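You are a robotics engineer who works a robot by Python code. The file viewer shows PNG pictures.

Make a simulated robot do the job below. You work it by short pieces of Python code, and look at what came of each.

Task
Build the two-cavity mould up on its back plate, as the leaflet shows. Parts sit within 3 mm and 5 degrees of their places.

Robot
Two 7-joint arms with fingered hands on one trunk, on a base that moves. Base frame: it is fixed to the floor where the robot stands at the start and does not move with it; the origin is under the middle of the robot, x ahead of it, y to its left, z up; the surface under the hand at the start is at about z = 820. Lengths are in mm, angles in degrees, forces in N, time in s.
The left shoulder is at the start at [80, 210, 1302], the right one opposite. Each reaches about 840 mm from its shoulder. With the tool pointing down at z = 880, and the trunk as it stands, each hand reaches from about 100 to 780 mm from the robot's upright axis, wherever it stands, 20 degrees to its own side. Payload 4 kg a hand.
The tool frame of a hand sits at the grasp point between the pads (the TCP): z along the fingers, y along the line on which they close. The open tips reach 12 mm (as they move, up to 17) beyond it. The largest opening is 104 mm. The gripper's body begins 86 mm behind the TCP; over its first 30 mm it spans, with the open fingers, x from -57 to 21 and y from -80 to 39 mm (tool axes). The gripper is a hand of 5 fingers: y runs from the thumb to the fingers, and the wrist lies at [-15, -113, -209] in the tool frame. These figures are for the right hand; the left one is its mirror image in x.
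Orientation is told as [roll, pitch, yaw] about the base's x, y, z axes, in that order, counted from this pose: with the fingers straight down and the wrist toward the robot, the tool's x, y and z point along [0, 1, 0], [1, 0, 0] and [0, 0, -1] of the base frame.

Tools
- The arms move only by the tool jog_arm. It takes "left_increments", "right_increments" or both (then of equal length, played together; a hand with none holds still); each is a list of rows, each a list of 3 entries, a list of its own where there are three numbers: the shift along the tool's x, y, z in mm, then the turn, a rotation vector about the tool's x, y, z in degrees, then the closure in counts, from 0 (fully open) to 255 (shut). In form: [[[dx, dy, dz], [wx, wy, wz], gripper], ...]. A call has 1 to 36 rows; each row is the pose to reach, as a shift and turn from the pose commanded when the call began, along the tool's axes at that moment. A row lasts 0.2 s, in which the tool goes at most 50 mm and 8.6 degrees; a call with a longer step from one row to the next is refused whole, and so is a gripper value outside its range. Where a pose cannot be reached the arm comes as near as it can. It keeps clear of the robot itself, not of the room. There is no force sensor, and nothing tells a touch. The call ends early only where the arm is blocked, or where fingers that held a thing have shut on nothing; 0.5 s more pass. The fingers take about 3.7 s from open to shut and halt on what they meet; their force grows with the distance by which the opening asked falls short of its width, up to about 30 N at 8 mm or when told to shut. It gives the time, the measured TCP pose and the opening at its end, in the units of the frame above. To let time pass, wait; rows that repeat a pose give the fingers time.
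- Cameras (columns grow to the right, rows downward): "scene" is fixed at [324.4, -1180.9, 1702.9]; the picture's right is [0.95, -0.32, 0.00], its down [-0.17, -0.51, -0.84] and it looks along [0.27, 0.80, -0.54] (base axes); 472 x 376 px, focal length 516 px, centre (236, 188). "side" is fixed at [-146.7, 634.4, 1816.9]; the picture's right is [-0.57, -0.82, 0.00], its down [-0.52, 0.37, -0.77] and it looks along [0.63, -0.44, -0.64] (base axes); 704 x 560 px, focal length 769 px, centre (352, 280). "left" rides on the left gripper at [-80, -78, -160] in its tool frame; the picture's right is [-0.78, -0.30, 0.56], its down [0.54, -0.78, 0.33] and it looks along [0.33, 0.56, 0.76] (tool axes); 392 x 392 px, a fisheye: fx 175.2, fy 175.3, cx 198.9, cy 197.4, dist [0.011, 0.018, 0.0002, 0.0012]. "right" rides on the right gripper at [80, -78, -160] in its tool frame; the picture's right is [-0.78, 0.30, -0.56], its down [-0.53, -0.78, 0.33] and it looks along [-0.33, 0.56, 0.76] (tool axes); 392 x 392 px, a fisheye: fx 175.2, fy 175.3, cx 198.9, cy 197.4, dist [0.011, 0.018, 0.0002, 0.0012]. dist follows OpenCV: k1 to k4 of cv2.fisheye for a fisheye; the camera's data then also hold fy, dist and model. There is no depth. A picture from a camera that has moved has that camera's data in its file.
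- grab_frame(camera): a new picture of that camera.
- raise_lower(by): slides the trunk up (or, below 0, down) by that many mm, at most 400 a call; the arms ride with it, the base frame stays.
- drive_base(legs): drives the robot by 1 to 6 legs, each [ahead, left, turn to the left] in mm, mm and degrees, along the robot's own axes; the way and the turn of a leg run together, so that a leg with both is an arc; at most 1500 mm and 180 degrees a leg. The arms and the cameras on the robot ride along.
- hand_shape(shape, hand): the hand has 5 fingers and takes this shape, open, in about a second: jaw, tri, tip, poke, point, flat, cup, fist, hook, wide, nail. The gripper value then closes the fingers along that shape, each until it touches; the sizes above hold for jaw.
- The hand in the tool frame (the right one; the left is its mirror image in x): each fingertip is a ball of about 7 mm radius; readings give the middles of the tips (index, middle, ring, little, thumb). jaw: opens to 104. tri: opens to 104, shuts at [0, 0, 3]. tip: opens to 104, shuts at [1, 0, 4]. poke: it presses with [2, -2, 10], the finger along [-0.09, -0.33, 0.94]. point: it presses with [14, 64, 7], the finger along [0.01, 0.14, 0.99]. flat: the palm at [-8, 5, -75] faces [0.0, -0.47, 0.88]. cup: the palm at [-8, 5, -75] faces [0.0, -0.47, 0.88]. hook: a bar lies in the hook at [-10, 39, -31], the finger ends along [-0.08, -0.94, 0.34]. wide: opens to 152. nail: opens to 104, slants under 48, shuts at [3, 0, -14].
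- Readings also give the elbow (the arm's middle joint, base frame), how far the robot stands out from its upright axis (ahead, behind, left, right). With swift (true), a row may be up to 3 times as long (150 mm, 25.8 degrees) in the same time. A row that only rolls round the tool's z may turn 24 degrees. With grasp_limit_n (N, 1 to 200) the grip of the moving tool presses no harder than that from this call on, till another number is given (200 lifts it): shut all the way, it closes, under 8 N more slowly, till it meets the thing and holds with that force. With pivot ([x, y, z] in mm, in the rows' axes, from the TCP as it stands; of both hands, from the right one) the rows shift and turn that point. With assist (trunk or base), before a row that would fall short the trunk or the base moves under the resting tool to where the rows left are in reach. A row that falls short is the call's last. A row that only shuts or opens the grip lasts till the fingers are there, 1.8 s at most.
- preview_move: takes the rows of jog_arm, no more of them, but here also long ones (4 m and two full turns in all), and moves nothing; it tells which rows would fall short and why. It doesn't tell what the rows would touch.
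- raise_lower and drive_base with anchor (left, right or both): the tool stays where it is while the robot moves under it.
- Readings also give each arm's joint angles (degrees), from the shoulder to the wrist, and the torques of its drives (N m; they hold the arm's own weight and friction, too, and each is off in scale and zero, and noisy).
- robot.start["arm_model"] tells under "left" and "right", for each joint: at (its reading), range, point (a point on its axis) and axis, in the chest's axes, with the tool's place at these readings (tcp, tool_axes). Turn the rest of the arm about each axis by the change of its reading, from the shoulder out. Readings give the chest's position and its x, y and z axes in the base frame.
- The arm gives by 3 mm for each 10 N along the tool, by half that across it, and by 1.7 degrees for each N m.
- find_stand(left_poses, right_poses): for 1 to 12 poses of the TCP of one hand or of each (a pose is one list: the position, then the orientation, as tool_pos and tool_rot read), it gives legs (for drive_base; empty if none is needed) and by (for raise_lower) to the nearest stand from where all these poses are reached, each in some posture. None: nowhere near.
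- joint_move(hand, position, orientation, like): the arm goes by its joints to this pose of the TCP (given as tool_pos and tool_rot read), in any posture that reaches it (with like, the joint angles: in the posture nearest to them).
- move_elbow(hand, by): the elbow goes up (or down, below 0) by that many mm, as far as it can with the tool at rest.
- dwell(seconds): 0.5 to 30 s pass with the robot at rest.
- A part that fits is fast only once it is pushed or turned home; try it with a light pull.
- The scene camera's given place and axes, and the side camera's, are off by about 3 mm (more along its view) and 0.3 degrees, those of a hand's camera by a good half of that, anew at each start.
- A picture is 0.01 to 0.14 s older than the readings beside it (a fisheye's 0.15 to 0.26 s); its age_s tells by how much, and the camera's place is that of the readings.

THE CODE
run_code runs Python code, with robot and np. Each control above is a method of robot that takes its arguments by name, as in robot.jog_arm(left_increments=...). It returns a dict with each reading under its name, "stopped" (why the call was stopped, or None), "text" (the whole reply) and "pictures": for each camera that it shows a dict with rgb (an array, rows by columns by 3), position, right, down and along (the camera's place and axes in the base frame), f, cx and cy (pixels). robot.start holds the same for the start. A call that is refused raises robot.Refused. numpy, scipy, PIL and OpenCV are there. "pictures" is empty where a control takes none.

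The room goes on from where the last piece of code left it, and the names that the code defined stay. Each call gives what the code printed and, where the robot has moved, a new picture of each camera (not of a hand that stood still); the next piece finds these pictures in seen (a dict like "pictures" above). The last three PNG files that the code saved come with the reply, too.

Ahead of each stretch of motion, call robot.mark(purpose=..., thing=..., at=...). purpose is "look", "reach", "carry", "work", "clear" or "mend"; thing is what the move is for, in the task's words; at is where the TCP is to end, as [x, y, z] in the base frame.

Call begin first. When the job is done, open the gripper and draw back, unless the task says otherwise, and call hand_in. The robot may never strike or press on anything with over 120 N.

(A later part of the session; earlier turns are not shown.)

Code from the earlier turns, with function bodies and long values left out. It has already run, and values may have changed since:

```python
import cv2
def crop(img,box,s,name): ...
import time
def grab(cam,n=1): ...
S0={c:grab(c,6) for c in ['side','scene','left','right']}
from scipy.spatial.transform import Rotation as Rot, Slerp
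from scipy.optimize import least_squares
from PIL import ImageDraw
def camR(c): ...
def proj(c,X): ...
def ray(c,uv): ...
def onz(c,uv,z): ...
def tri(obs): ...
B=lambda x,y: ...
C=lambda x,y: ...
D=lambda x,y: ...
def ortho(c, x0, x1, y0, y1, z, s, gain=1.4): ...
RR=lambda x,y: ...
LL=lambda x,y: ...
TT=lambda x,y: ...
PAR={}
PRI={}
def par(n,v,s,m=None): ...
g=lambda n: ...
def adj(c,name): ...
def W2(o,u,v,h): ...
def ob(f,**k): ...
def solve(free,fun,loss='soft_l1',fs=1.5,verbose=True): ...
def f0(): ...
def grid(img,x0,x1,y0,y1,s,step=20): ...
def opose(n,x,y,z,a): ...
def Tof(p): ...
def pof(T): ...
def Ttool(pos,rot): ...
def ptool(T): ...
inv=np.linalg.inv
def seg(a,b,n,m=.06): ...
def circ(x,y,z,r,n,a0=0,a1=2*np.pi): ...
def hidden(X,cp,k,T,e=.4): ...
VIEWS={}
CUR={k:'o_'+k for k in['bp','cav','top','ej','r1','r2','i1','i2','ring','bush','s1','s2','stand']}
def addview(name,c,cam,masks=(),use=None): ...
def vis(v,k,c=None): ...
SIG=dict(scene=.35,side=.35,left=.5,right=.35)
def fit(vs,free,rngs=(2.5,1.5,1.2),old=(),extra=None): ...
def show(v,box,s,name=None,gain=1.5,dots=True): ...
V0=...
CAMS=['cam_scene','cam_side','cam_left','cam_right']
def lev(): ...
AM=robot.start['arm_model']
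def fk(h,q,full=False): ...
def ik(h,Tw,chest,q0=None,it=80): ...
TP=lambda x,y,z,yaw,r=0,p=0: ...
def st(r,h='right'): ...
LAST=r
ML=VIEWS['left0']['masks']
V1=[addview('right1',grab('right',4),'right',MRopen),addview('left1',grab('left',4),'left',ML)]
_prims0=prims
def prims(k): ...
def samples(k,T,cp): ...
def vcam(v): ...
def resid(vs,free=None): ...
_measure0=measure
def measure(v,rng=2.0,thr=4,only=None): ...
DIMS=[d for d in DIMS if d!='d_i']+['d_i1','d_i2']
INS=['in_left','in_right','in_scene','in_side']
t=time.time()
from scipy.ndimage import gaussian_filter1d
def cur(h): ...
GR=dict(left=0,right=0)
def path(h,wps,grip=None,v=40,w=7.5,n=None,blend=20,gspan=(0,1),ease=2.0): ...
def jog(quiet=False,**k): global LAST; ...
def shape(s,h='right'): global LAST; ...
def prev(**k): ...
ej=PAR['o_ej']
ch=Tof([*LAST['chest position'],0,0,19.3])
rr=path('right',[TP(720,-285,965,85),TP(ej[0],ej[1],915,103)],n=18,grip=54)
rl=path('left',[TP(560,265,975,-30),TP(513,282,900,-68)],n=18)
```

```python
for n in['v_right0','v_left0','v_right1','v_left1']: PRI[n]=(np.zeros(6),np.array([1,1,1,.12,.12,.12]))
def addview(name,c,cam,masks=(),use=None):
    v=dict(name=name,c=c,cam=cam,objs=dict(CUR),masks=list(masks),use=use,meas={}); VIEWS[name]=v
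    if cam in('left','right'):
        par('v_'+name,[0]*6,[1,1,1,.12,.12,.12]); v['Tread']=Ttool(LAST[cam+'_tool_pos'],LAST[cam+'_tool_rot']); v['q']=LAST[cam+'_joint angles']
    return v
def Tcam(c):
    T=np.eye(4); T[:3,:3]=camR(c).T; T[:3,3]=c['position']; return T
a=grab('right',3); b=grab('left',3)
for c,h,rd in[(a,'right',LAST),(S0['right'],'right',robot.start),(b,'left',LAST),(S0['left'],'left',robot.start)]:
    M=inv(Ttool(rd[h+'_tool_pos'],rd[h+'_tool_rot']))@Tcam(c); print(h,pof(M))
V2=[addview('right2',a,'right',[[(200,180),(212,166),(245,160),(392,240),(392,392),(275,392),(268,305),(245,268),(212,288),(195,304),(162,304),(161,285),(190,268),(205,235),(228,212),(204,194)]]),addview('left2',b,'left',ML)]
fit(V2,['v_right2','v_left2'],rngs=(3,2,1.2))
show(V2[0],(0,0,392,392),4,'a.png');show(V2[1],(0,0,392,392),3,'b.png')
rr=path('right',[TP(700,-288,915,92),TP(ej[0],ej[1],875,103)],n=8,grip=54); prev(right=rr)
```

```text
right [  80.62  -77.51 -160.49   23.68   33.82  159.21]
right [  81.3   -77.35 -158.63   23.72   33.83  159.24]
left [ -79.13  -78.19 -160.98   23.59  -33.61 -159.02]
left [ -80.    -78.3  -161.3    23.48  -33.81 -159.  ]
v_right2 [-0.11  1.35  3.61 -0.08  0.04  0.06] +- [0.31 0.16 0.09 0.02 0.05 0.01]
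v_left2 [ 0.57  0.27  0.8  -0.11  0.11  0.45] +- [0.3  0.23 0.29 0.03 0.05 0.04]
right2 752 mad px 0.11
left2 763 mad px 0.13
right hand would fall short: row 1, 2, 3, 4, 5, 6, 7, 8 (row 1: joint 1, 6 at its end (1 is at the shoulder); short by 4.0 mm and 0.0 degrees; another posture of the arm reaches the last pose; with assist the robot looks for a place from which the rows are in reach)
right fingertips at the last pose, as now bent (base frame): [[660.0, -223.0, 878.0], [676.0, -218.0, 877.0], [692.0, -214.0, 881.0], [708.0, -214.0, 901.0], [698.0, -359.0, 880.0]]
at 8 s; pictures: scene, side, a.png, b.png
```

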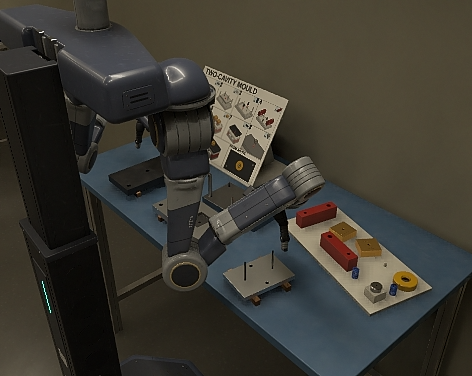

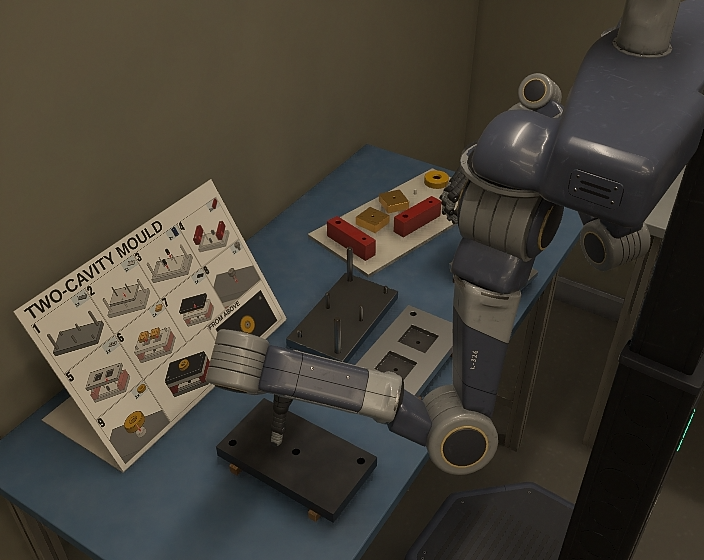

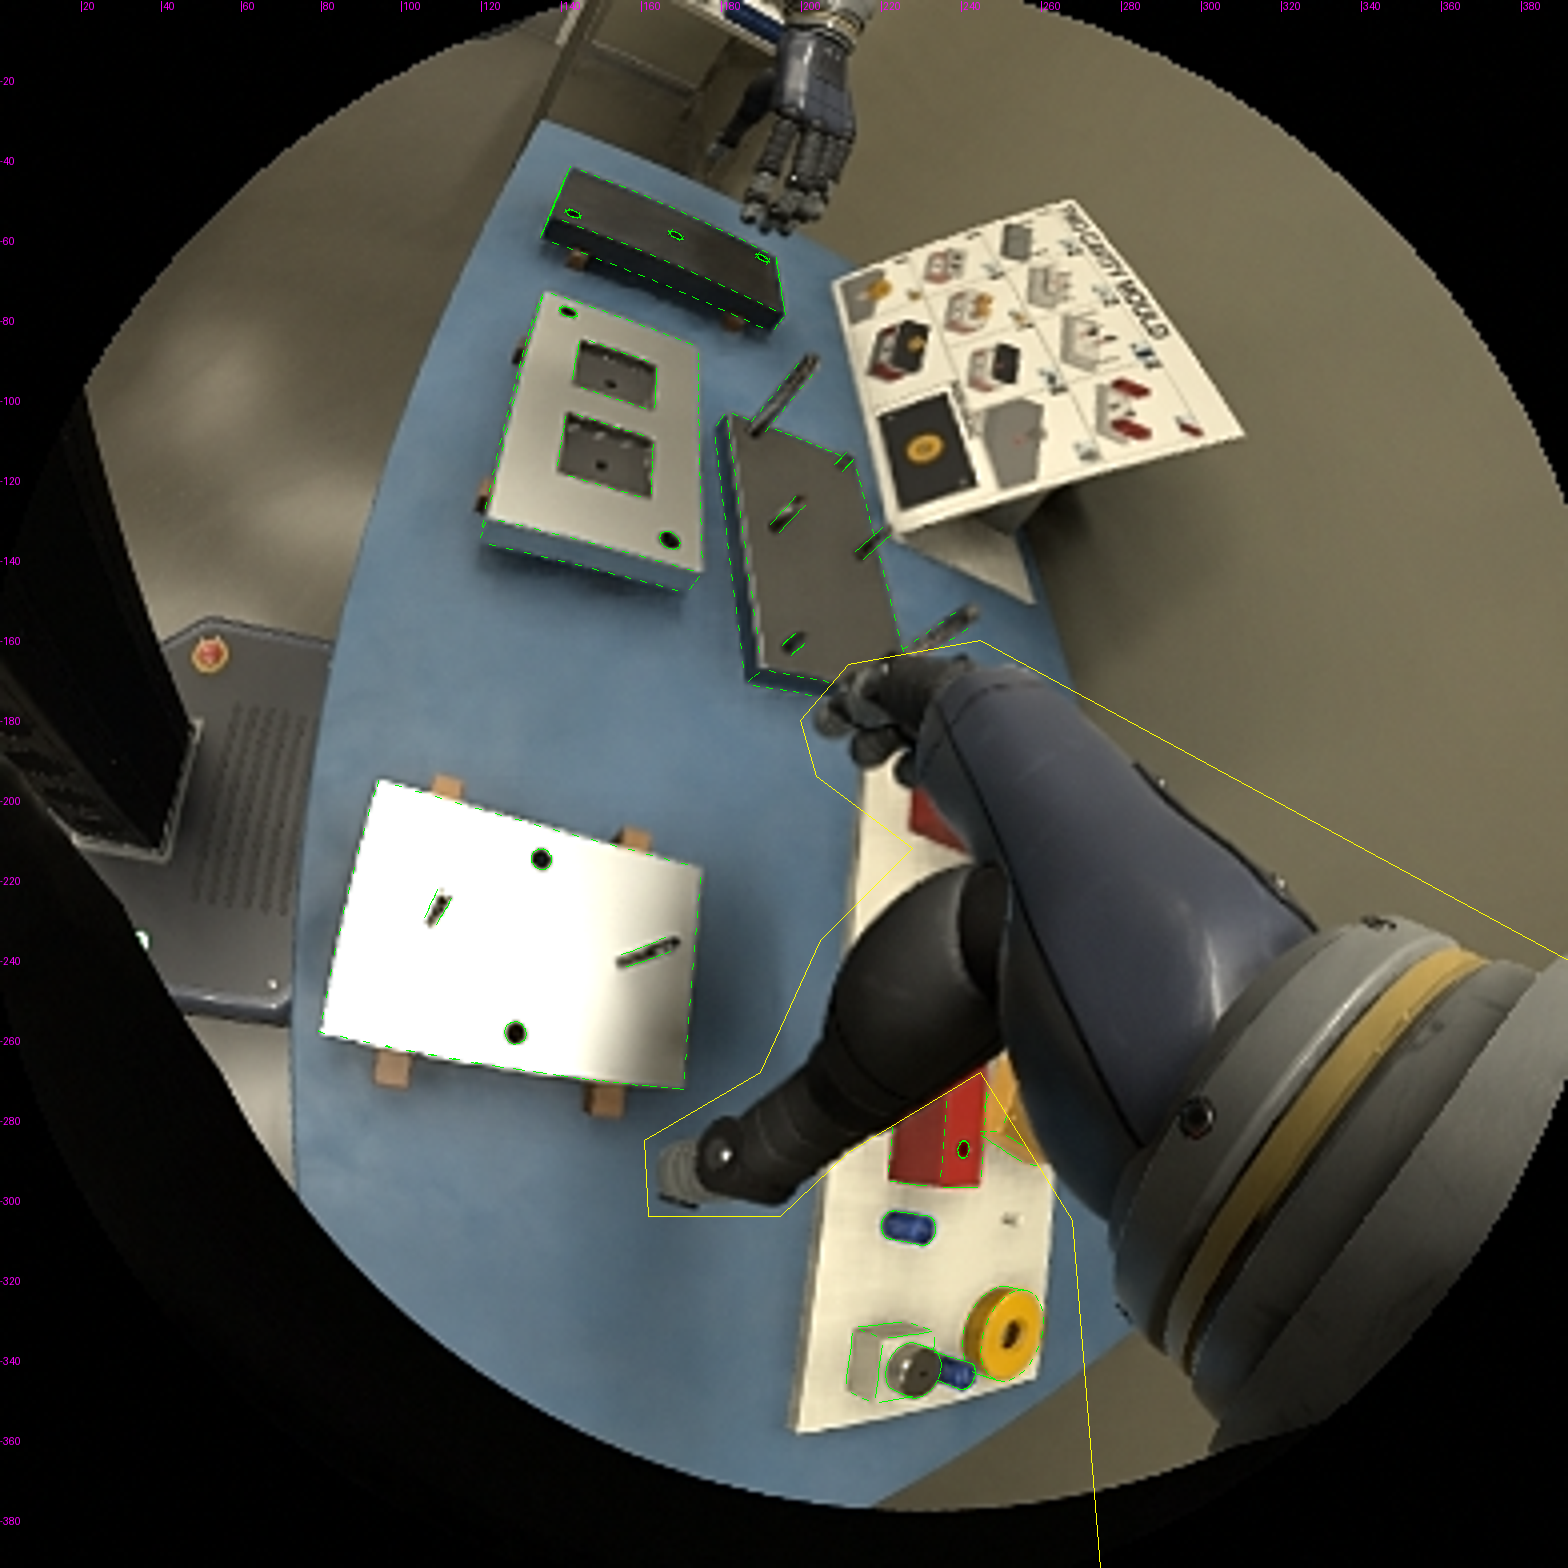

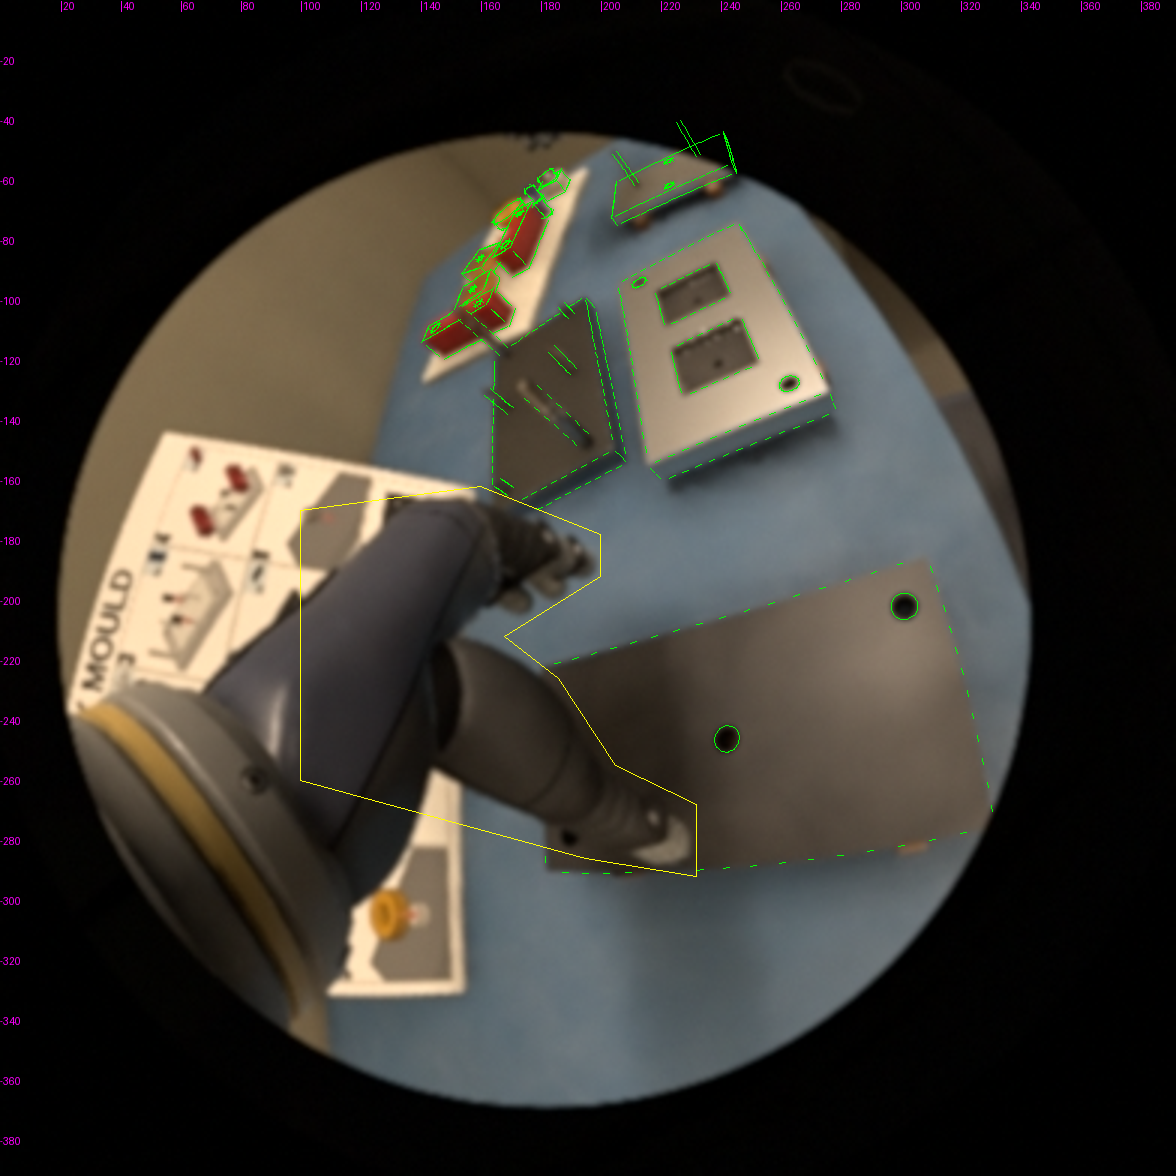

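```python
V2[1]['masks']=ML+[[(0,0),(392,0),(392,100),(270,75),(180,55),(100,70),(0,150)]]
VN=['v_right0','v_left0','v_right1','v_left1','v_right2','v_left2']
import io,contextlib
def qfit(*a,showp=(),**k):
    f=io.StringIO()
    with contextlib.redirect_stdout(f): fit(*a,**k)
    for l in f.getvalue().split('\n'):
        if any(l.startswith(s) for s in showp): print(l)
qfit(V0+V1+V2,CAMS+INS+DIMS+list(CUR.values())+VN,rngs=(1.2,1.2),extra=lev,showp=['cam','in_','v_','o_bp','o_ej','o_r1','d_bp','d_ej'])
def manifold(h,T,ch,j3s):
    m=AM[h]; Tt=inv(ch)@T; q=np.array(LAST[h+'_joint angles'],float)
    for j3 in j3s:
        def f(x):
            qq=np.r_[x[:2],j3,x[2:]]; F=fk(h,qq); return np.r_[F[:3,3]-Tt[:3,3],200*Rot.from_matrix(F[:3,:3]@Tt[:3,:3].T).as_rotvec()]
        s=least_squares(f,np.r_[q[:2],q[3:]]); q=np.r_[s.x[:2],j3,s.x[2:]]; print('  ',q.round(0),round(np.linalg.norm(s.fun),1))
for p in[(724,-285,965,85),(700,-288,915,95),(682,-290,845,103)]:
    print(p); manifold('right',TP(*p),ch,[-100,-90,-77,-60,-40,-20,0,20])
```

```text
cam_scene [ 0.79  0.43 -2.73 -0.11  0.29 -0.15] +- [1.55 1.29 3.28 0.04 0.06 0.05]
cam_side [-1.48  1.51  2.24 -0.06  0.05 -0.07] +- [1.42 1.15 3.1  0.04 0.06 0.05]
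cam_left [-0.32  1.51  2.67 -0.02 -0.18  0.1 ] +- [0.79 0.79 1.19 0.13 0.13 0.08]
cam_right [ 1.82  0.77 -0.14 -0.13 -0.13  0.18] +- [0.79 0.74 1.1  0.11 0.1  0.08]
in_left [-0.31  0.34  0.07  0.31] +- [0.17 0.37 0.39 0.09]
in_right [ 0.33  0.4   0.41 -0.14] +- [0.13 0.24 0.32 0.07]
in_scene [-0.08 -0.    0.    0.  ] +- [0.2  0.01 0.01 0.01]
in_side [-0.25 -0.   -0.    0.  ] +- [0.19 0.01 0.01 0.01]
d_bp [110.04  59.86  18.43] +- [0.21 0.13 0.21]
d_ej [73.78 49.97 11.6 ] +- [0.16 0.12 0.22]
o_bp [747.71  29.35 818.57   0.    -0.   -64.28] +- [0.72 0.7  0.97 0.01 0.01 0.07]
o_ej [ 681.67 -291.21  834.03    0.      0.     12.95] +- [0.75 0.78 0.94 0.01 0.01 0.1 ]
o_r1 [ 926.99 -111.67  828.02   -0.     -0.      7.76] +- [0.84 0.78 0.97 0.01 0.01 0.12]
v_right0 [ 1.14 -0.81 -1.02  0.12 -0.02  0.05] +- [0.7  0.71 0.65 0.08 0.08 0.07]
v_left0 [-0.95  0.28  1.22 -0.01 -0.08 -0.15] +- [0.69 0.65 0.66 0.08 0.08 0.07]
v_right1 [ 0.61  0.26 -1.04 -0.06 -0.07 -0.02] +- [0.73 0.73 0.65 0.08 0.08 0.08]
v_left1 [ 0.21  0.91 -0.93  0.01 -0.04 -0.11] +- [0.72 0.75 0.7  0.08 0.09 0.07]
v_right2 [-0.67  1.01  2.05 -0.09  0.06  0.03] +- [0.76 0.77 0.68 0.08 0.08 0.07]
v_left2 [ 0.56 -0.3   0.14 -0.    0.08  0.3 ] +- [0.74 0.75 0.7  0.08 0.09 0.08]
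(724, -285, 965, 85)
   [ 136.   -7. -100.  120.   36. -123.  -82.] 0.0
   [ 132.  -17.  -90.  120.   24. -128.  -93.] 0.0
   [ 107.    6.  -77.  120.   48. -115.  -72.] 0.0
   [  91.    3.  -60.  120.   45. -118.  -74.] 0.0
   [  72.    2.  -40.  120.   44. -118.  -75.] 0.0
   [  52.    2.  -20.  120.   43. -119.  -75.] 0.0
   [  33.    1.    0.  120.   43. -119.  -76.] 0.0
   [  13.    2.   20.  120.   42. -120.  -76.] 0.0
(700, -288, 915, 95)
   [ 122.   14. -100.  112.   54. -109.  -80.] 12.2
   [ 122.    0.  -90.  111.   40. -120.  -90.] 16.4
   [ 122.  -19.  -77.  112.   16. -128. -111.] 9.3
   [ 100.  -11.  -60.  114.   28. -123. -103.] 0.0
   [  76.   -7.  -40.  114.   35. -119.  -97.] 0.0
   [  54.   -5.  -20.  114.   38. -118.  -94.] 0.0
   [  33.   -5.    0.  114.   40. -117.  -93.] 0.0
   [  12.   -5.   20.  114.   42. -115.  -91.] 0.0
(682, -290, 845, 103)
   [ 121.   11. -100.   96.   49. -108.  -97.] 30.2
   [ 121.    0.  -90.   95.   36. -116. -106.] 33.6
   [ 121.  -14.  -77.   97.   16. -121. -121.] 27.9
   [ 122.  -32.  -60.  104.   -8. -118. -144.] 3.0
   [  81.  -14.  -40.  104.   23. -114. -118.] 0.0
   [  56.  -11.  -20.  104.   30. -112. -113.] 0.0
   [  33.  -10.    0.  104.   35. -109. -109.] 0.0
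   [   9.  -11.   20.  104.   39. -107. -105.] 0.0
at 8 s; pictures: none, as the robot has not moved
```

```python
for dz in(70,110):
  ch2=ch.copy(); ch2[2,3]+=dz
  for p in[(724,-285,965,85),(700,-288,915,95),(682,-290,845,103)]:
    print(dz,p); manifold('right',TP(*p),ch2,[-77,-60,-30,0])
rr=path('right',[TP(722,-286,925,84),TP(700,-288,890,92),TP(682,-290,865,103)],n=9,grip=54); prev(right=rr)
print(robot.find_stand(right_poses=[[700,-288,915,0,0,95],[682,-290,845,0,0,103],[682,-290,880,0,0,103]])['text'])
```

```text
70 (724, -285, 965, 85)
   [ 122.  -17.  -77.  108.   19. -119. -102.] 12.3
   [ 102.  -14.  -60.  111.   26. -114.  -99.] 0.0
   [  65.   -7.  -30.  111.   35. -109.  -90.] 0.0
   [  33.   -6.    0.  111.   39. -107.  -87.] 0.0
70 (700, -288, 915, 95)
   [ 122.  -14.  -77.   97.   18. -117. -114.] 25.3
   [ 123.  -32.  -60.  104.   -3. -115. -136.] 0.8
   [  68.  -11.  -30.  104.   30. -108. -108.] 0.0
   [  33.   -9.    0.  104.   36. -105. -102.] 0.0
70 (682, -290, 845, 103)
   [ 122.  -11.  -77.   82.   17. -109. -125.] 30.8
   [ 122.  -26.  -60.   88.   -2. -108. -142.] 10.9
   [  71.  -12.  -30.   91.   24. -102. -123.] 0.0
   [  33.  -10.    0.   91.   33.  -98. -116.] 0.0
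110 (724, -285, 965, 85)
   [ 122.  -15.  -77.  100.   20. -113. -104.] 20.7
   [ 111.  -22.  -60.  105.   14. -110. -113.] 0.0
   [  67.   -9.  -30.  105.   32. -104.  -97.] 0.0
   [  33.   -8.    0.  105.   37. -101.  -92.] 0.0
110 (700, -288, 915, 95)
   [ 122.  -12.  -77.   89.   19. -110. -117.] 28.6
   [ 123.  -29.  -60.   95.   -0. -109. -135.] 6.8
   [  70.  -12.  -30.   97.   28. -102. -113.] 0.0
   [  33.  -10.    0.   97.   35.  -99. -107.] 0.0
110 (682, -290, 845, 103)
   [ 122.  -10.  -77.   74.   18. -101. -129.] 27.0
   [ 122.  -23.  -60.   80.    1. -101. -143.] 10.0
   [  71.  -11.  -30.   83.   25.  -95. -126.] 0.0
   [  33.   -9.    0.   83.   33.  -92. -121.] 0.0
right hand would fall short: row 2, 3, 4, 5, 6, 7, 8, 9 (row 2: joint 1, 6 at its end (1 is at the shoulder); short by 16.0 mm and 0.0 degrees; another posture of the arm reaches the last pose; with assist the robot looks for a place from which the rows are in reach)
right fingertips at the last pose, as now bent (base frame): [[659.0, -223.0, 868.0], [676.0, -218.0, 867.0], [691.0, -214.0, 871.0], [708.0, -214.0, 891.0], [697.0, -359.0, 870.0]]
legs: []
by: 0.0
at 8 s; pictures: scene, side
```

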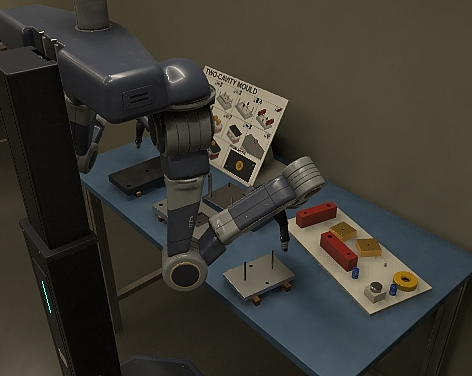

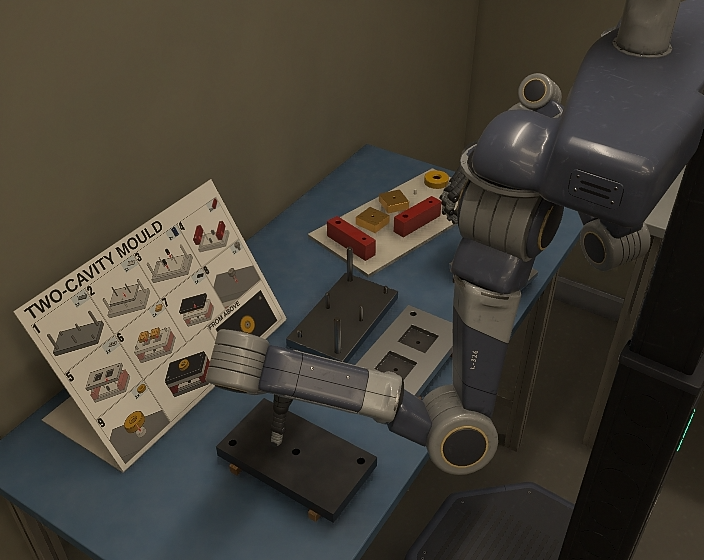

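```python
q0=np.array(LAST['right_joint angles'])
q1,e,_=ik('right',TP(684,-291,888,103),ch,[20,-8,12,110,38,-112,-100]); print(q1,e)
for f in np.linspace(0,1,9): print(ptool(ch@fk('right',q0+(q1-q0)*f)))
```

```text
[ -27.27  -12.96   51.46  110.85   48.29 -109.01  -94.17] 0.02618745821269875
[ 723.61 -285.53  966.46   -0.06    0.04   84.74]
[ 731.8  -268.09  968.18   -1.93   -2.86   87.21]
[ 732.   -251.49  965.03   -2.68   -5.46   89.58]
[ 725.22 -238.75  956.71   -2.48   -7.38   91.79]
[ 713.39 -232.46  943.9    -1.61   -8.28   93.86]
[ 699.44 -234.55  928.17   -0.48   -7.98   95.89]
[ 687.11 -245.86  911.78    0.45   -6.4    98.04]
[ 680.66 -265.6   897.47    0.73   -3.66  100.41]
[ 684.02 -291.01  888.01   -0.      0.    103.  ]
at 8 s; pictures: none, as the robot has not moved
```

```python
manifold('right',TP(682,-291,880,103),ch,[-40,-20,0,8])
q1=np.array([24,-8,8,109,37,-113,-103.])
for f in np.linspace(0,1,7): print(ptool(ch@fk('right',q0+(q1-q0)*f)))
robot.mark(purpose='reach',thing='ejector plate',at=[682,-291,880])
LAST=robot.joint_move(hand='right',position=[681,-291.3,880],orientation=[0,0,103],like=q1.tolist()); st(LAST)
```

```text
[  79.  -11.  -40.  110.   27. -120. -112.] 0.0
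   [  55.   -9.  -20.  110.   33. -117. -108.] 0.0
   [  33.   -8.    0.  110.   37. -115. -104.] 0.0
   [  24.   -8.    8.  110.   38. -114. -103.] 0.0
[ 723.61 -285.53  966.46   -0.06    0.04   84.74]
[ 733.24 -279.61  961.08   -2.23   -1.07   87.29]
[ 735.8  -273.84  951.06   -3.35   -1.93   89.87]
[ 731.44 -270.34  936.31   -3.52   -2.32   92.53]
[ 720.87 -271.27  917.58   -2.9    -2.06   95.3 ]
[ 705.62 -278.68  896.36   -1.68   -1.03   98.27]
[ 688.03 -294.25  874.73   -0.08    0.83  101.51]
t 11.5 stopped None right [681.3, -291.5, 882.1] [-0.2, 0.0, 102.8] w 127.4 q [24.1, -8.6, 8.1, 110.5, 38.1, -114.4, -103.4] tq [0.12, 2.33, 0.03, 4.89, 0.7, -0.26, -0.05] chest [356.2, -173.3, 1301.8] elb [436.7, -336.4, 1009.8]
  tips [[6.1, 70.4, -4.4], [-10.9, 70.8, -2.9], [-26.5, 70.6, -6.4], [-42.7, 68.0, -27.3], [0.0, -70.9, -4.4]]
at 11 s; pictures: scene, right, side
```

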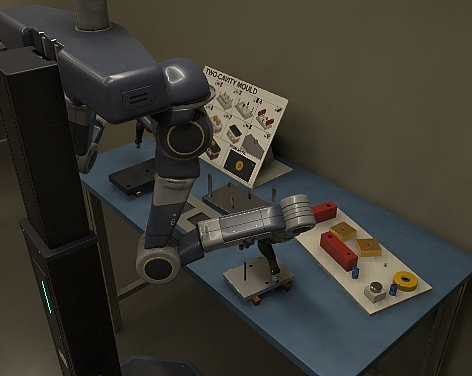

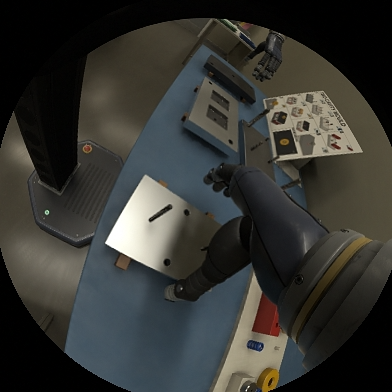

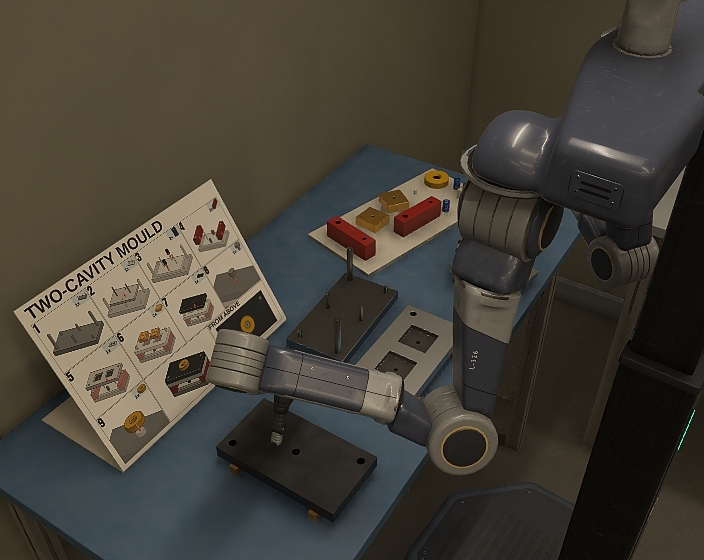

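```python
MRwide=V2[0]['masks']
v3=addview('right3',grab('right',3),'right',MRwide)
print(pof(inv(v3['Tread'])@Tcam(v3['c'])))
MN=dict(right=Tof([80.3,-77.7,-160,23.68,33.82,159.2]),left=Tof([-79.8,-78.1,-160.4,23.55,-33.72,-159.02]))
def tool_est(v): return Tcam(adjv(v))@inv(MN[v['cam']])
def adjv(v):
    PAR['cam_tmp']=PAR['v_'+v['name']]; return adj(v['c'],'tmp')
fit([v3],['v_right3'],rngs=(3,2,1.2))
VN.append('v_right3'); VALL=V0+V1+V2+[v3]
qfit(VALL,CAMS+INS+DIMS+list(CUR.values())+VN,rngs=(1.2,),extra=lev,showp=['cam_r','in_r','v_r','o_bp','o_ej','d_ej','h_mid','d_ep'])
Te=tool_est(v3); print(ptool(Te)); print('ej in tool',pof(inv(Te)@Tof(PAR['o_ej'])))
def drawtips(im,v,box,s,T,h='right'):
    d=ImageDraw.Draw(im); c=vcam(v)
    for tp in LAST[h+'_fingertips']:
        X=(T@np.r_[tp,1])[:3]; dv=X-c['position']; dv/=np.linalg.norm(dv); a=np.cross(dv,[1,0,0.1]); a/=np.linalg.norm(a); b=np.cross(dv,a)
        an=np.linspace(0,2*np.pi,20)[:,None]; p=(proj(c,X+7*(a*np.cos(an)+b*np.sin(an)))-box[:2])*s; d.line([tuple(q) for q in p],fill=(255,60,60))
    return im
bx=(90,140,270,320); drawtips(show(v3,bx,7),v3,bx,7,Te).save('a.png')
vs=addview('scene3',grab('scene',3),'scene'); bx=(215,215,315,310); drawtips(show(vs,bx,10),vs,bx,10,Te).save('b.png')
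```

```text
[  81.24  -77.91 -159.18   23.64   33.87  159.15]
v_right3 [ 1.8  -0.5   3.9   0.08 -0.15 -0.24] +- [0.23 0.11 0.11 0.02 0.04 0.02]
right3 577 mad px 0.13
cam_right [ 2.54  1.07  0.4  -0.21 -0.07  0.11] +- [0.71 0.66 1.01 0.1  0.09 0.07]
in_right [ 0.28  0.16 -0.05 -0.07] +- [0.11 0.2  0.29 0.06]
d_ej [73.73 50.12 11.59] +- [0.14 0.11 0.21]
d_ep [ 2.67 56.49] +- [0.07 2.  ]
h_mid [4.55] +- [0.07]
o_bp [747.83  28.45 818.29   0.    -0.   -64.27] +- [0.64 0.64 0.95 0.01 0.01 0.07]
o_ej [ 681.74 -292.43  833.84    0.      0.     12.91] +- [0.63 0.65 0.93 0.01 0.01 0.09]
v_right0 [ 1.27 -1.02 -1.49  0.11 -0.01  0.12] +- [0.69 0.7  0.62 0.07 0.07 0.07]
v_right1 [ 0.81  0.28 -1.5  -0.08 -0.07  0.03] +- [0.72 0.73 0.61 0.08 0.08 0.07]
v_right2 [-1.35  1.47  0.72 -0.11  0.13  0.08] +- [0.61 0.59 0.55 0.07 0.07 0.06]
v_right3 [ 0.78 -0.1   2.34  0.04 -0.07 -0.19] +- [0.68 0.66 0.58 0.07 0.07 0.06]
[ 681.66 -290.07  880.07   -0.22   -0.05  102.64]
ej in tool [  0.61  -2.37  46.23 179.95  -0.22 179.73]
at 11 s; pictures: a.png, b.png
```

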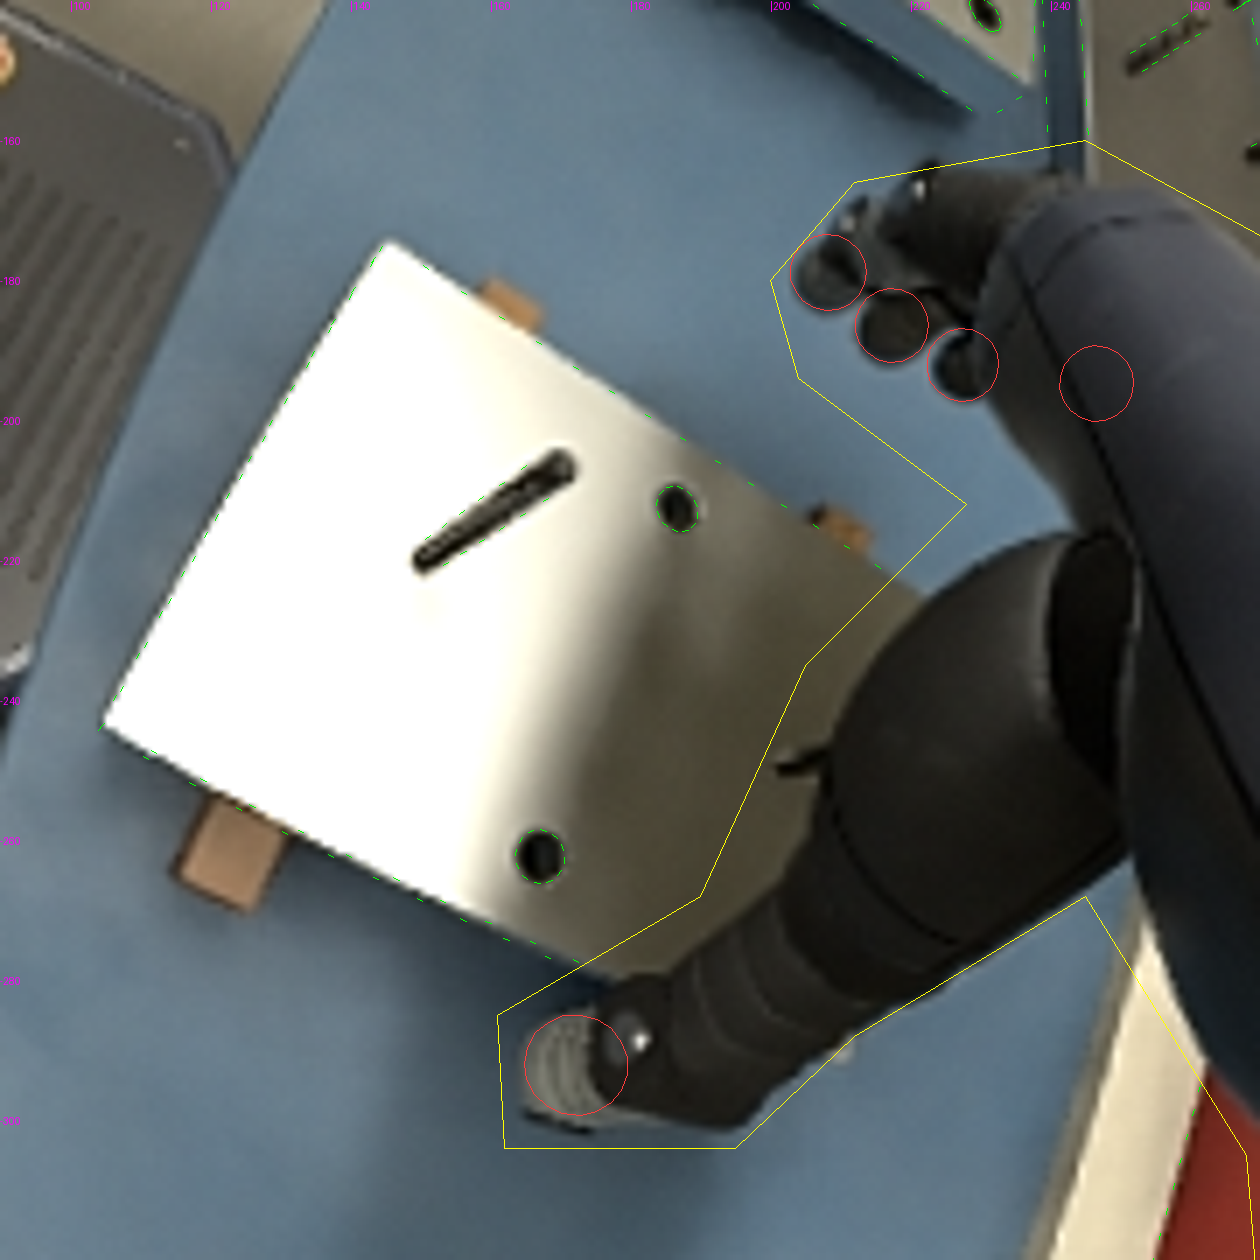

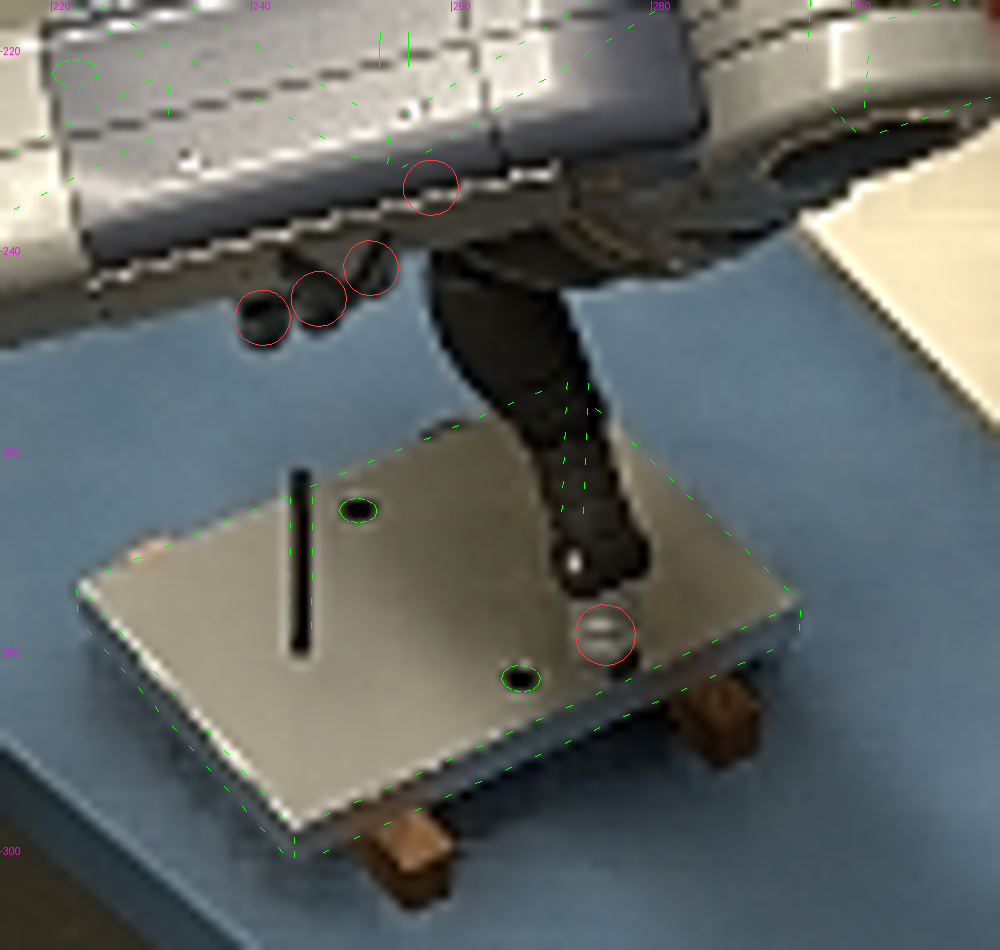

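```python
EST={'right':Te,'left':tool_est(V2[1])}
def cur(h): return EST[h]
def rowT(row):
    D=np.eye(4); D[:3,3]=row[0]; D[:3,:3]=Rot.from_rotvec(np.radians(row[1])).as_matrix(); return D
def Tr(h): return Ttool(LAST[h+'_tool_pos'],LAST[h+'_tool_rot'])
def jog(quiet=False,**k):
    global LAST
    T0={h:Tr(h) for h in GR}
    r=robot.jog_arm(**{(a+'_increments' if a in GR else a):b for a,b in k.items()}); LAST=r
    ex=[l for l in r['text'].split('\n') if l.split(':')[0] not in robot.start]
    bad=r['stopped'] or any('out of reach' in l for l in ex)
    for h in GR:
        if h in k:
            GR[h]=k[h][-1][2]
            EST[h]=EST[h]@(inv(T0[h])@Tr(h) if bad else rowT(k[h][-1]))
            if not quiet: st(r,h); print('  est',ptool(EST[h]))
    if ex: print('!!',ex)
    if bad: raise RuntimeError('short/stopped: %s'%r['stopped'])
    return r
def grip_rows(rows,c,n=1):
    l=rows[-1] if rows else [[0,0,0],[0,0,0],0]
    return rows+[[l[0],l[1],c] for i in range(n)]
def graspT(o,yaw,z,dx=0,dy=0):
    # object centre ends at tool (dx,dy)
    T=TP(o[0],o[1],z,yaw); T[:3,3]-=T[:3,0]*dx+T[:3,1]*dy; return T
ej=PAR['o_ej']; Tg=graspT(ej,ej[5]+90,ej[2]+10.2,dx=-3)
robot.mark(purpose='reach',thing='ejector plate',at=Tg[:3,3].round().tolist())
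rr=path('right',[Tg],grip=66,n=6)
r=jog(right=grip_rows(rr,255,2))
```

```text
t 14.5 stopped None right [677.5, -293.9, 844.6] [0.1, 0.5, 103.3] w 94.8 q [23.7, -10.5, 8.3, 105.1, 36.1, -108.9, -108.4] tq [-0.53, 1.34, 0.02, 4.69, 0.56, 0.01, 0.0] chest [355.9, -172.9, 1301.9] elb [427.6, -339.5, 1009.9]
  tips [[6.1, 55.0, 4.6], [-11.2, 54.3, 3.9], [-27.7, 53.0, 0.4], [-42.9, 49.8, -15.0], [-0.5, -56.1, 1.1]]
  est [ 678.82 -293.1   844.04   -0.     -0.    102.91]
!! ["right joints allow a turn about the tool's z of: [30.0, -10.0]"]
at 14 s; pictures: scene, right, side
```

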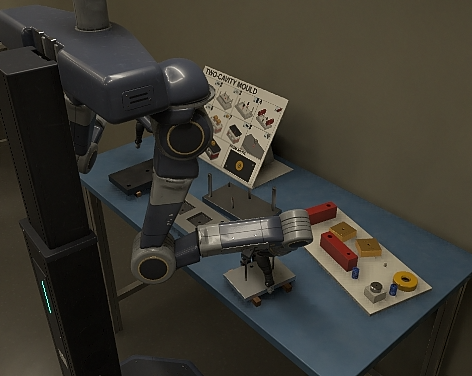

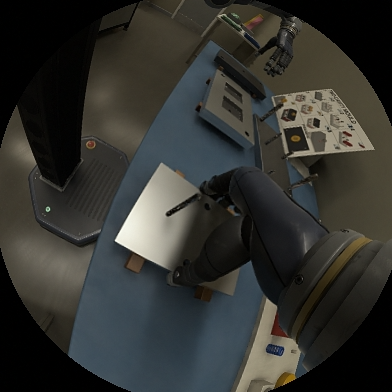

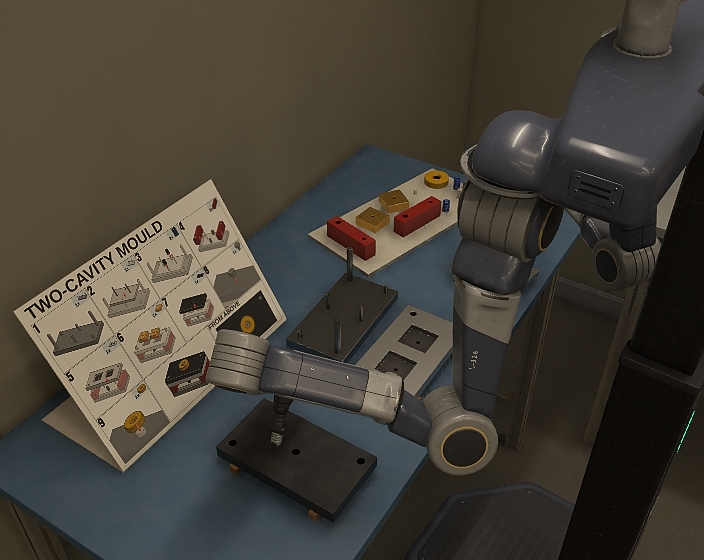

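```python
NV=[10]; HELD={}
def handmask(c,h='right'):
    # hand silhouette from capsules in the tool frame
    sx=1 if h=='right' else -1; tips=np.array(LAST[h+'_fingertips']); M=MN[h]
    cc=dict(c); cc['position']=M[:3,3]; cc['right'],cc['down'],cc['along']=M[:3,:3].T; cc=adj(cc,h)
    polys=[]
    def ball(X,r):
        dv=X-cc['position']; dv/=np.linalg.norm(dv); a=np.cross(dv,[1,0,0.1]); a/=np.linalg.norm(a); b=np.cross(dv,a); an=np.linspace(0,2*np.pi,14)[:,None]
        return proj(cc,X+r*(a*np.cos(an)+b*np.sin(an)))
    hull=lambda *p:cv2.convexHull(np.vstack(p).astype(np.float32))[:,0].tolist()
    mir=lambda p:np.array([(x if sx>0 else 397-x,y) for x,y in p],float)
    polys.append(mir([(228,180),(238,164),(258,164),(330,226),(397,232),(397,392),(300,392),(296,345),(274,315),(248,265),(238,215)]).tolist())
    for tp in tips[:4]: polys.append(hull(ball(tp,9.5),ball(tp+[0,10,-14],10),mir([(238,168),(238,200)])))
    polys.append(hull(ball(tips[4],9.5),ball(tips[4]+[0,-5,-16],11),mir([(208,232),(220,217),(240,212),(252,258),(225,276)])))
    return polys
def look(h='right',held=None,fixed=(),use=None,masks={},free=(),rngs=(3,2,1.2),tilt=3,prior=3,bx=None,s=5,fuse=None):
    NV[0]+=1; n=NV[0]; c=grab(h,3); fr=[]
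    if held:
        nm='o_%s_%d'%(held,n); par(nm,pof(EST[h]@HELD[held]),[prior]*3+[tilt,tilt,3]); CUR[held]=nm; fr.append(nm)
    for k in free:
        nm='o_%s_%d'%(k,n); par(nm,PAR[CUR[k]],[2,2,2,1,1,2]); CUR[k]=nm; fr.append(nm)
    v=addview('%s%d'%(h,n),c,h,handmask(c,h)+masks.get(h,[]),use)
    # start from the chained estimate
    Tc=EST[h]@MN[h]; R=camR(c); PAR['v_'+v['name']]=np.r_[R@(Tc[:3,3]-c['position']),np.degrees(Rot.from_matrix(Tc[:3,:3].T@R.T).as_rotvec())]
    vs=[v]+[addview('%s%d'%(f,n),grab(f,3),f,masks.get(f,[]),fuse or ([held] if held else [])+list(free)) for f in fixed]
    return refit(vs,['v_'+v['name']]+fr,h,held,rngs)
def refit(vs,fr,h='right',held=None,rngs=(2,1.2)):
    global LV
    fit(vs,fr,rngs=rngs); Te=tool_est(vs[0]); print('tool est',ptool(Te),'was',ptool(EST[h])); EST[h]=Te
    if held: HELD[held]=inv(Te)@Tof(PAR[CUR[held]]); print(held,'in tool',pof(HELD[held]))
    LV=(vs,fr,h,held); return vs
def around(v,k,m=15,size=None):
    c=vcam(v); X,_=samples(k,Tof(PAR[v['objs'][k]]),c['position']); uv=proj(c,X); H,W=c['rgb'].shape[:2]
    return (max(0,int(uv[:,0].min()-m)),max(0,int(uv[:,1].min()-m)),min(W,int(uv[:,0].max()+m)),min(H,int(uv[:,1].max()+m)))
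def showall(vs,k,m=20,px=1000,dots=True,gain=1.5):
    for v,nm in zip(vs,'abc'):
        b=around(v,k,m); show(v,b,max(2,px//max(b[2]-b[0],b[3]-b[1])),nm+'.png',dots=dots,gain=gain)
HELD['ej']=inv(EST['right'])@Tof(PAR['o_ej'])
vs=look(held='ej',fixed=['scene'],masks={'scene':[[(200,220),(310,220),(310,255),(275,258),(278,293),(262,293),(256,268),(240,268),(238,252),(200,255)]]})
showall(vs,'ej')
bp=PAR['o_bp']
def placeT(k,pose): return Tof(pose)@inv(HELD[k])
T0=EST['right']; p0=ptool(T0)
Th=placeT('ej',[bp[0],bp[1],925,0,0,bp[5]])
rr=path('right',[TP(p0[0],p0[1],868,103),TP(735,-225,930,65),TP(740,-110,940,40),Th],v=35,w=6.5); print(len(rr)); prev(right=rr)
```

```text
v_right11 [-2.01  1.2   0.86 -0.29 -0.08 -0.27] +- [0.23 0.19 0.14 0.02 0.05 0.02]
o_ej_11 [ 682.82 -294.61  833.68    0.47   -0.25   12.78] +- [0.14 0.18 0.22 0.23 0.15 0.1 ]
right11 545 mad px 0.12
scene11 74 mad px 0.14
tool est [ 676.39 -294.69  843.17    0.14    0.2   103.33] was [ 678.82 -293.1   844.04   -0.     -0.    102.91]
ej in tool [  -6.31   -1.37    9.47 -179.33    0.39 -179.44]
17
every row is in reach
right fingertips at the last pose, as now bent (base frame): [[795.0, 64.0, 931.0], [802.0, 49.0, 931.0], [808.0, 33.0, 935.0], [813.0, 18.0, 950.0], [698.0, 10.0, 935.0]]
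at 14 s; pictures: scene, side, a.png, b.png
```

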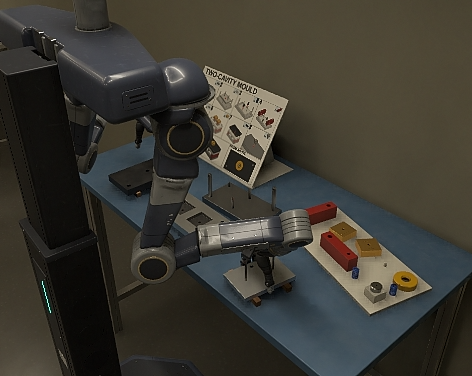

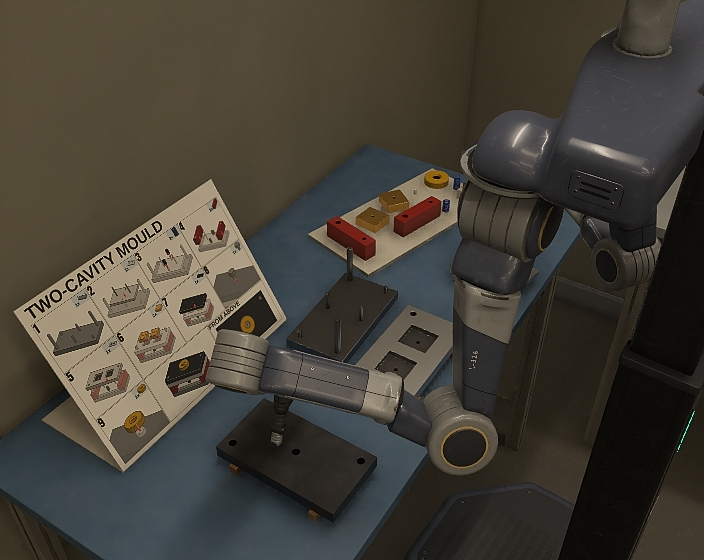

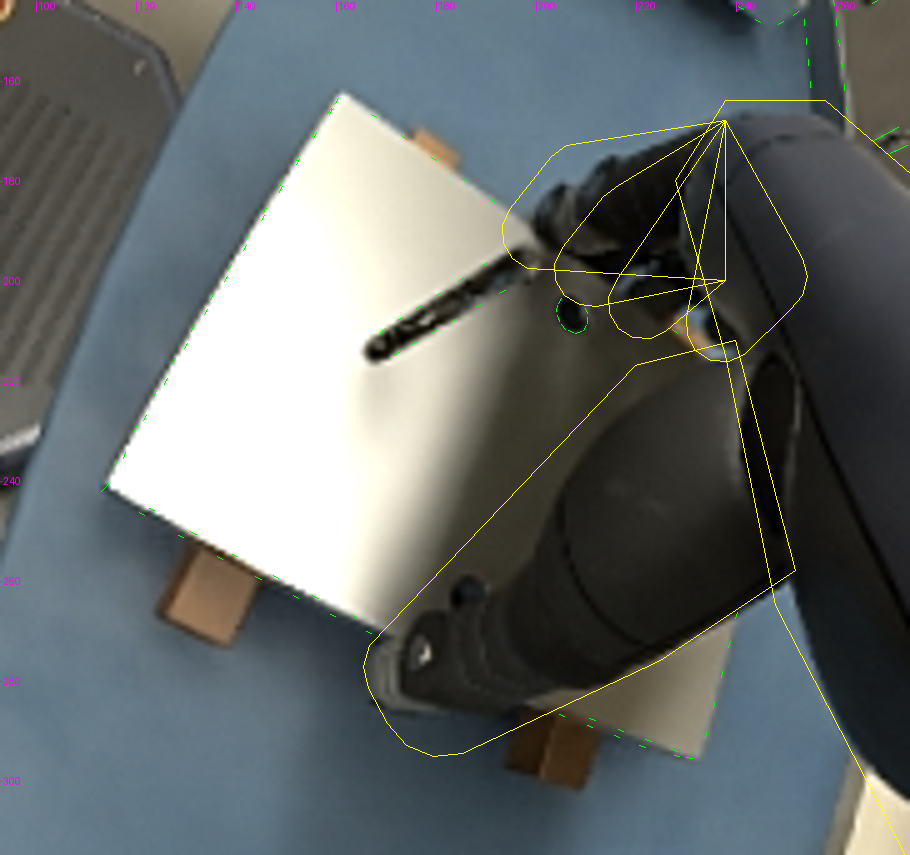

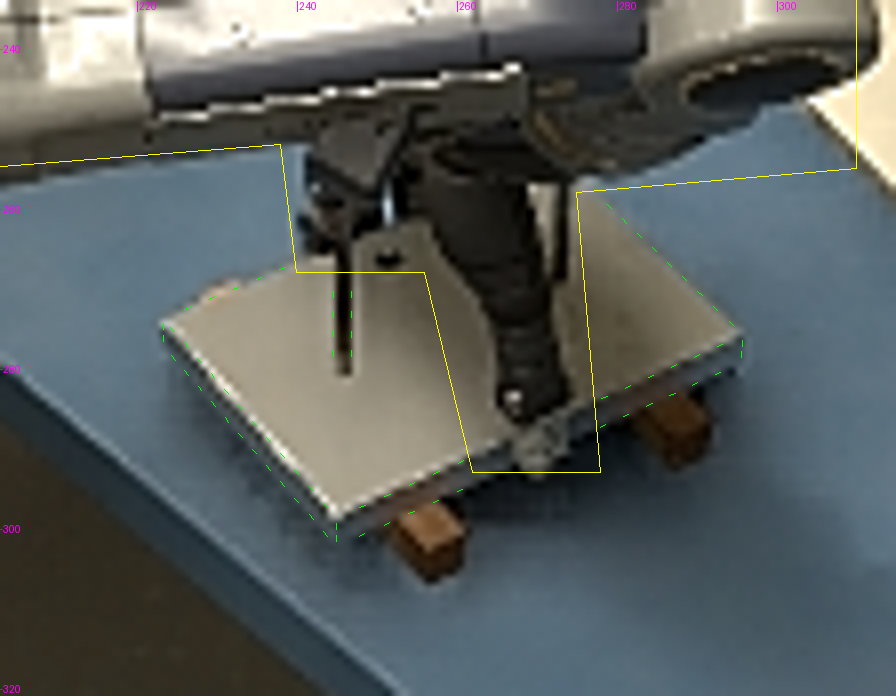

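```python
robot.mark(purpose='carry',thing='ejector plate',at=[745,34,848])
tq0=np.array(LAST['right_joint torques'])
r=jog(right=path('right',[TP(p0[0],p0[1],868,103)],n=5))
vs=look(held='ej',fixed=['scene'],masks={'scene':[[(200,210),(310,210),(310,245),(277,248),(279,284),(262,284),(256,259),(240,259),(238,242),(200,245)]]})
print(np.array(LAST['right_joint torques'])-tq0)
```

```text
t 15.7 stopped None right [679.1, -295.8, 869.6] [0.0, 0.0, 103.2] w 94.8 q [24.0, -9.2, 8.9, 108.7, 37.4, -113.4, -105.8] tq [-0.24, 2.92, 0.01, 6.34, 1.21, -0.41, -0.01] chest [357.1, -172.4, 1302.6] elb [432.6, -336.3, 1006.9]
  tips [[6.1, 55.0, 4.6], [-11.0, 52.7, 3.9], [-27.7, 53.0, 0.4], [-42.9, 49.8, -15.0], [1.0, -56.4, 2.0]]
  est [ 676.39 -294.69  868.      0.     -0.    103.  ]
!! ["right joints allow a turn about the tool's z of: [30.0, 0.0]"]
v_right12 [-2.59  1.15  2.24 -0.08  0.09 -0.06] +- [0.25 0.18 0.12 0.02 0.05 0.02]
o_ej_12 [ 684.54 -296.09  855.99    1.09   -0.29   12.22] +- [0.13 0.17 0.22 0.22 0.15 0.09]
right12 572 mad px 0.11
scene12 82 mad px 0.14
tool est [ 678.1  -295.71  865.4     0.15    0.05  103.28] was [ 676.39 -294.69  868.      0.     -0.    103.  ]
ej in tool [  -6.21   -1.83    9.39 -178.86    0.43 -178.94]
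[ 0.29  1.58 -0.01  1.65  0.65 -0.42 -0.01]
at 16 s; pictures: scene, right, side
```

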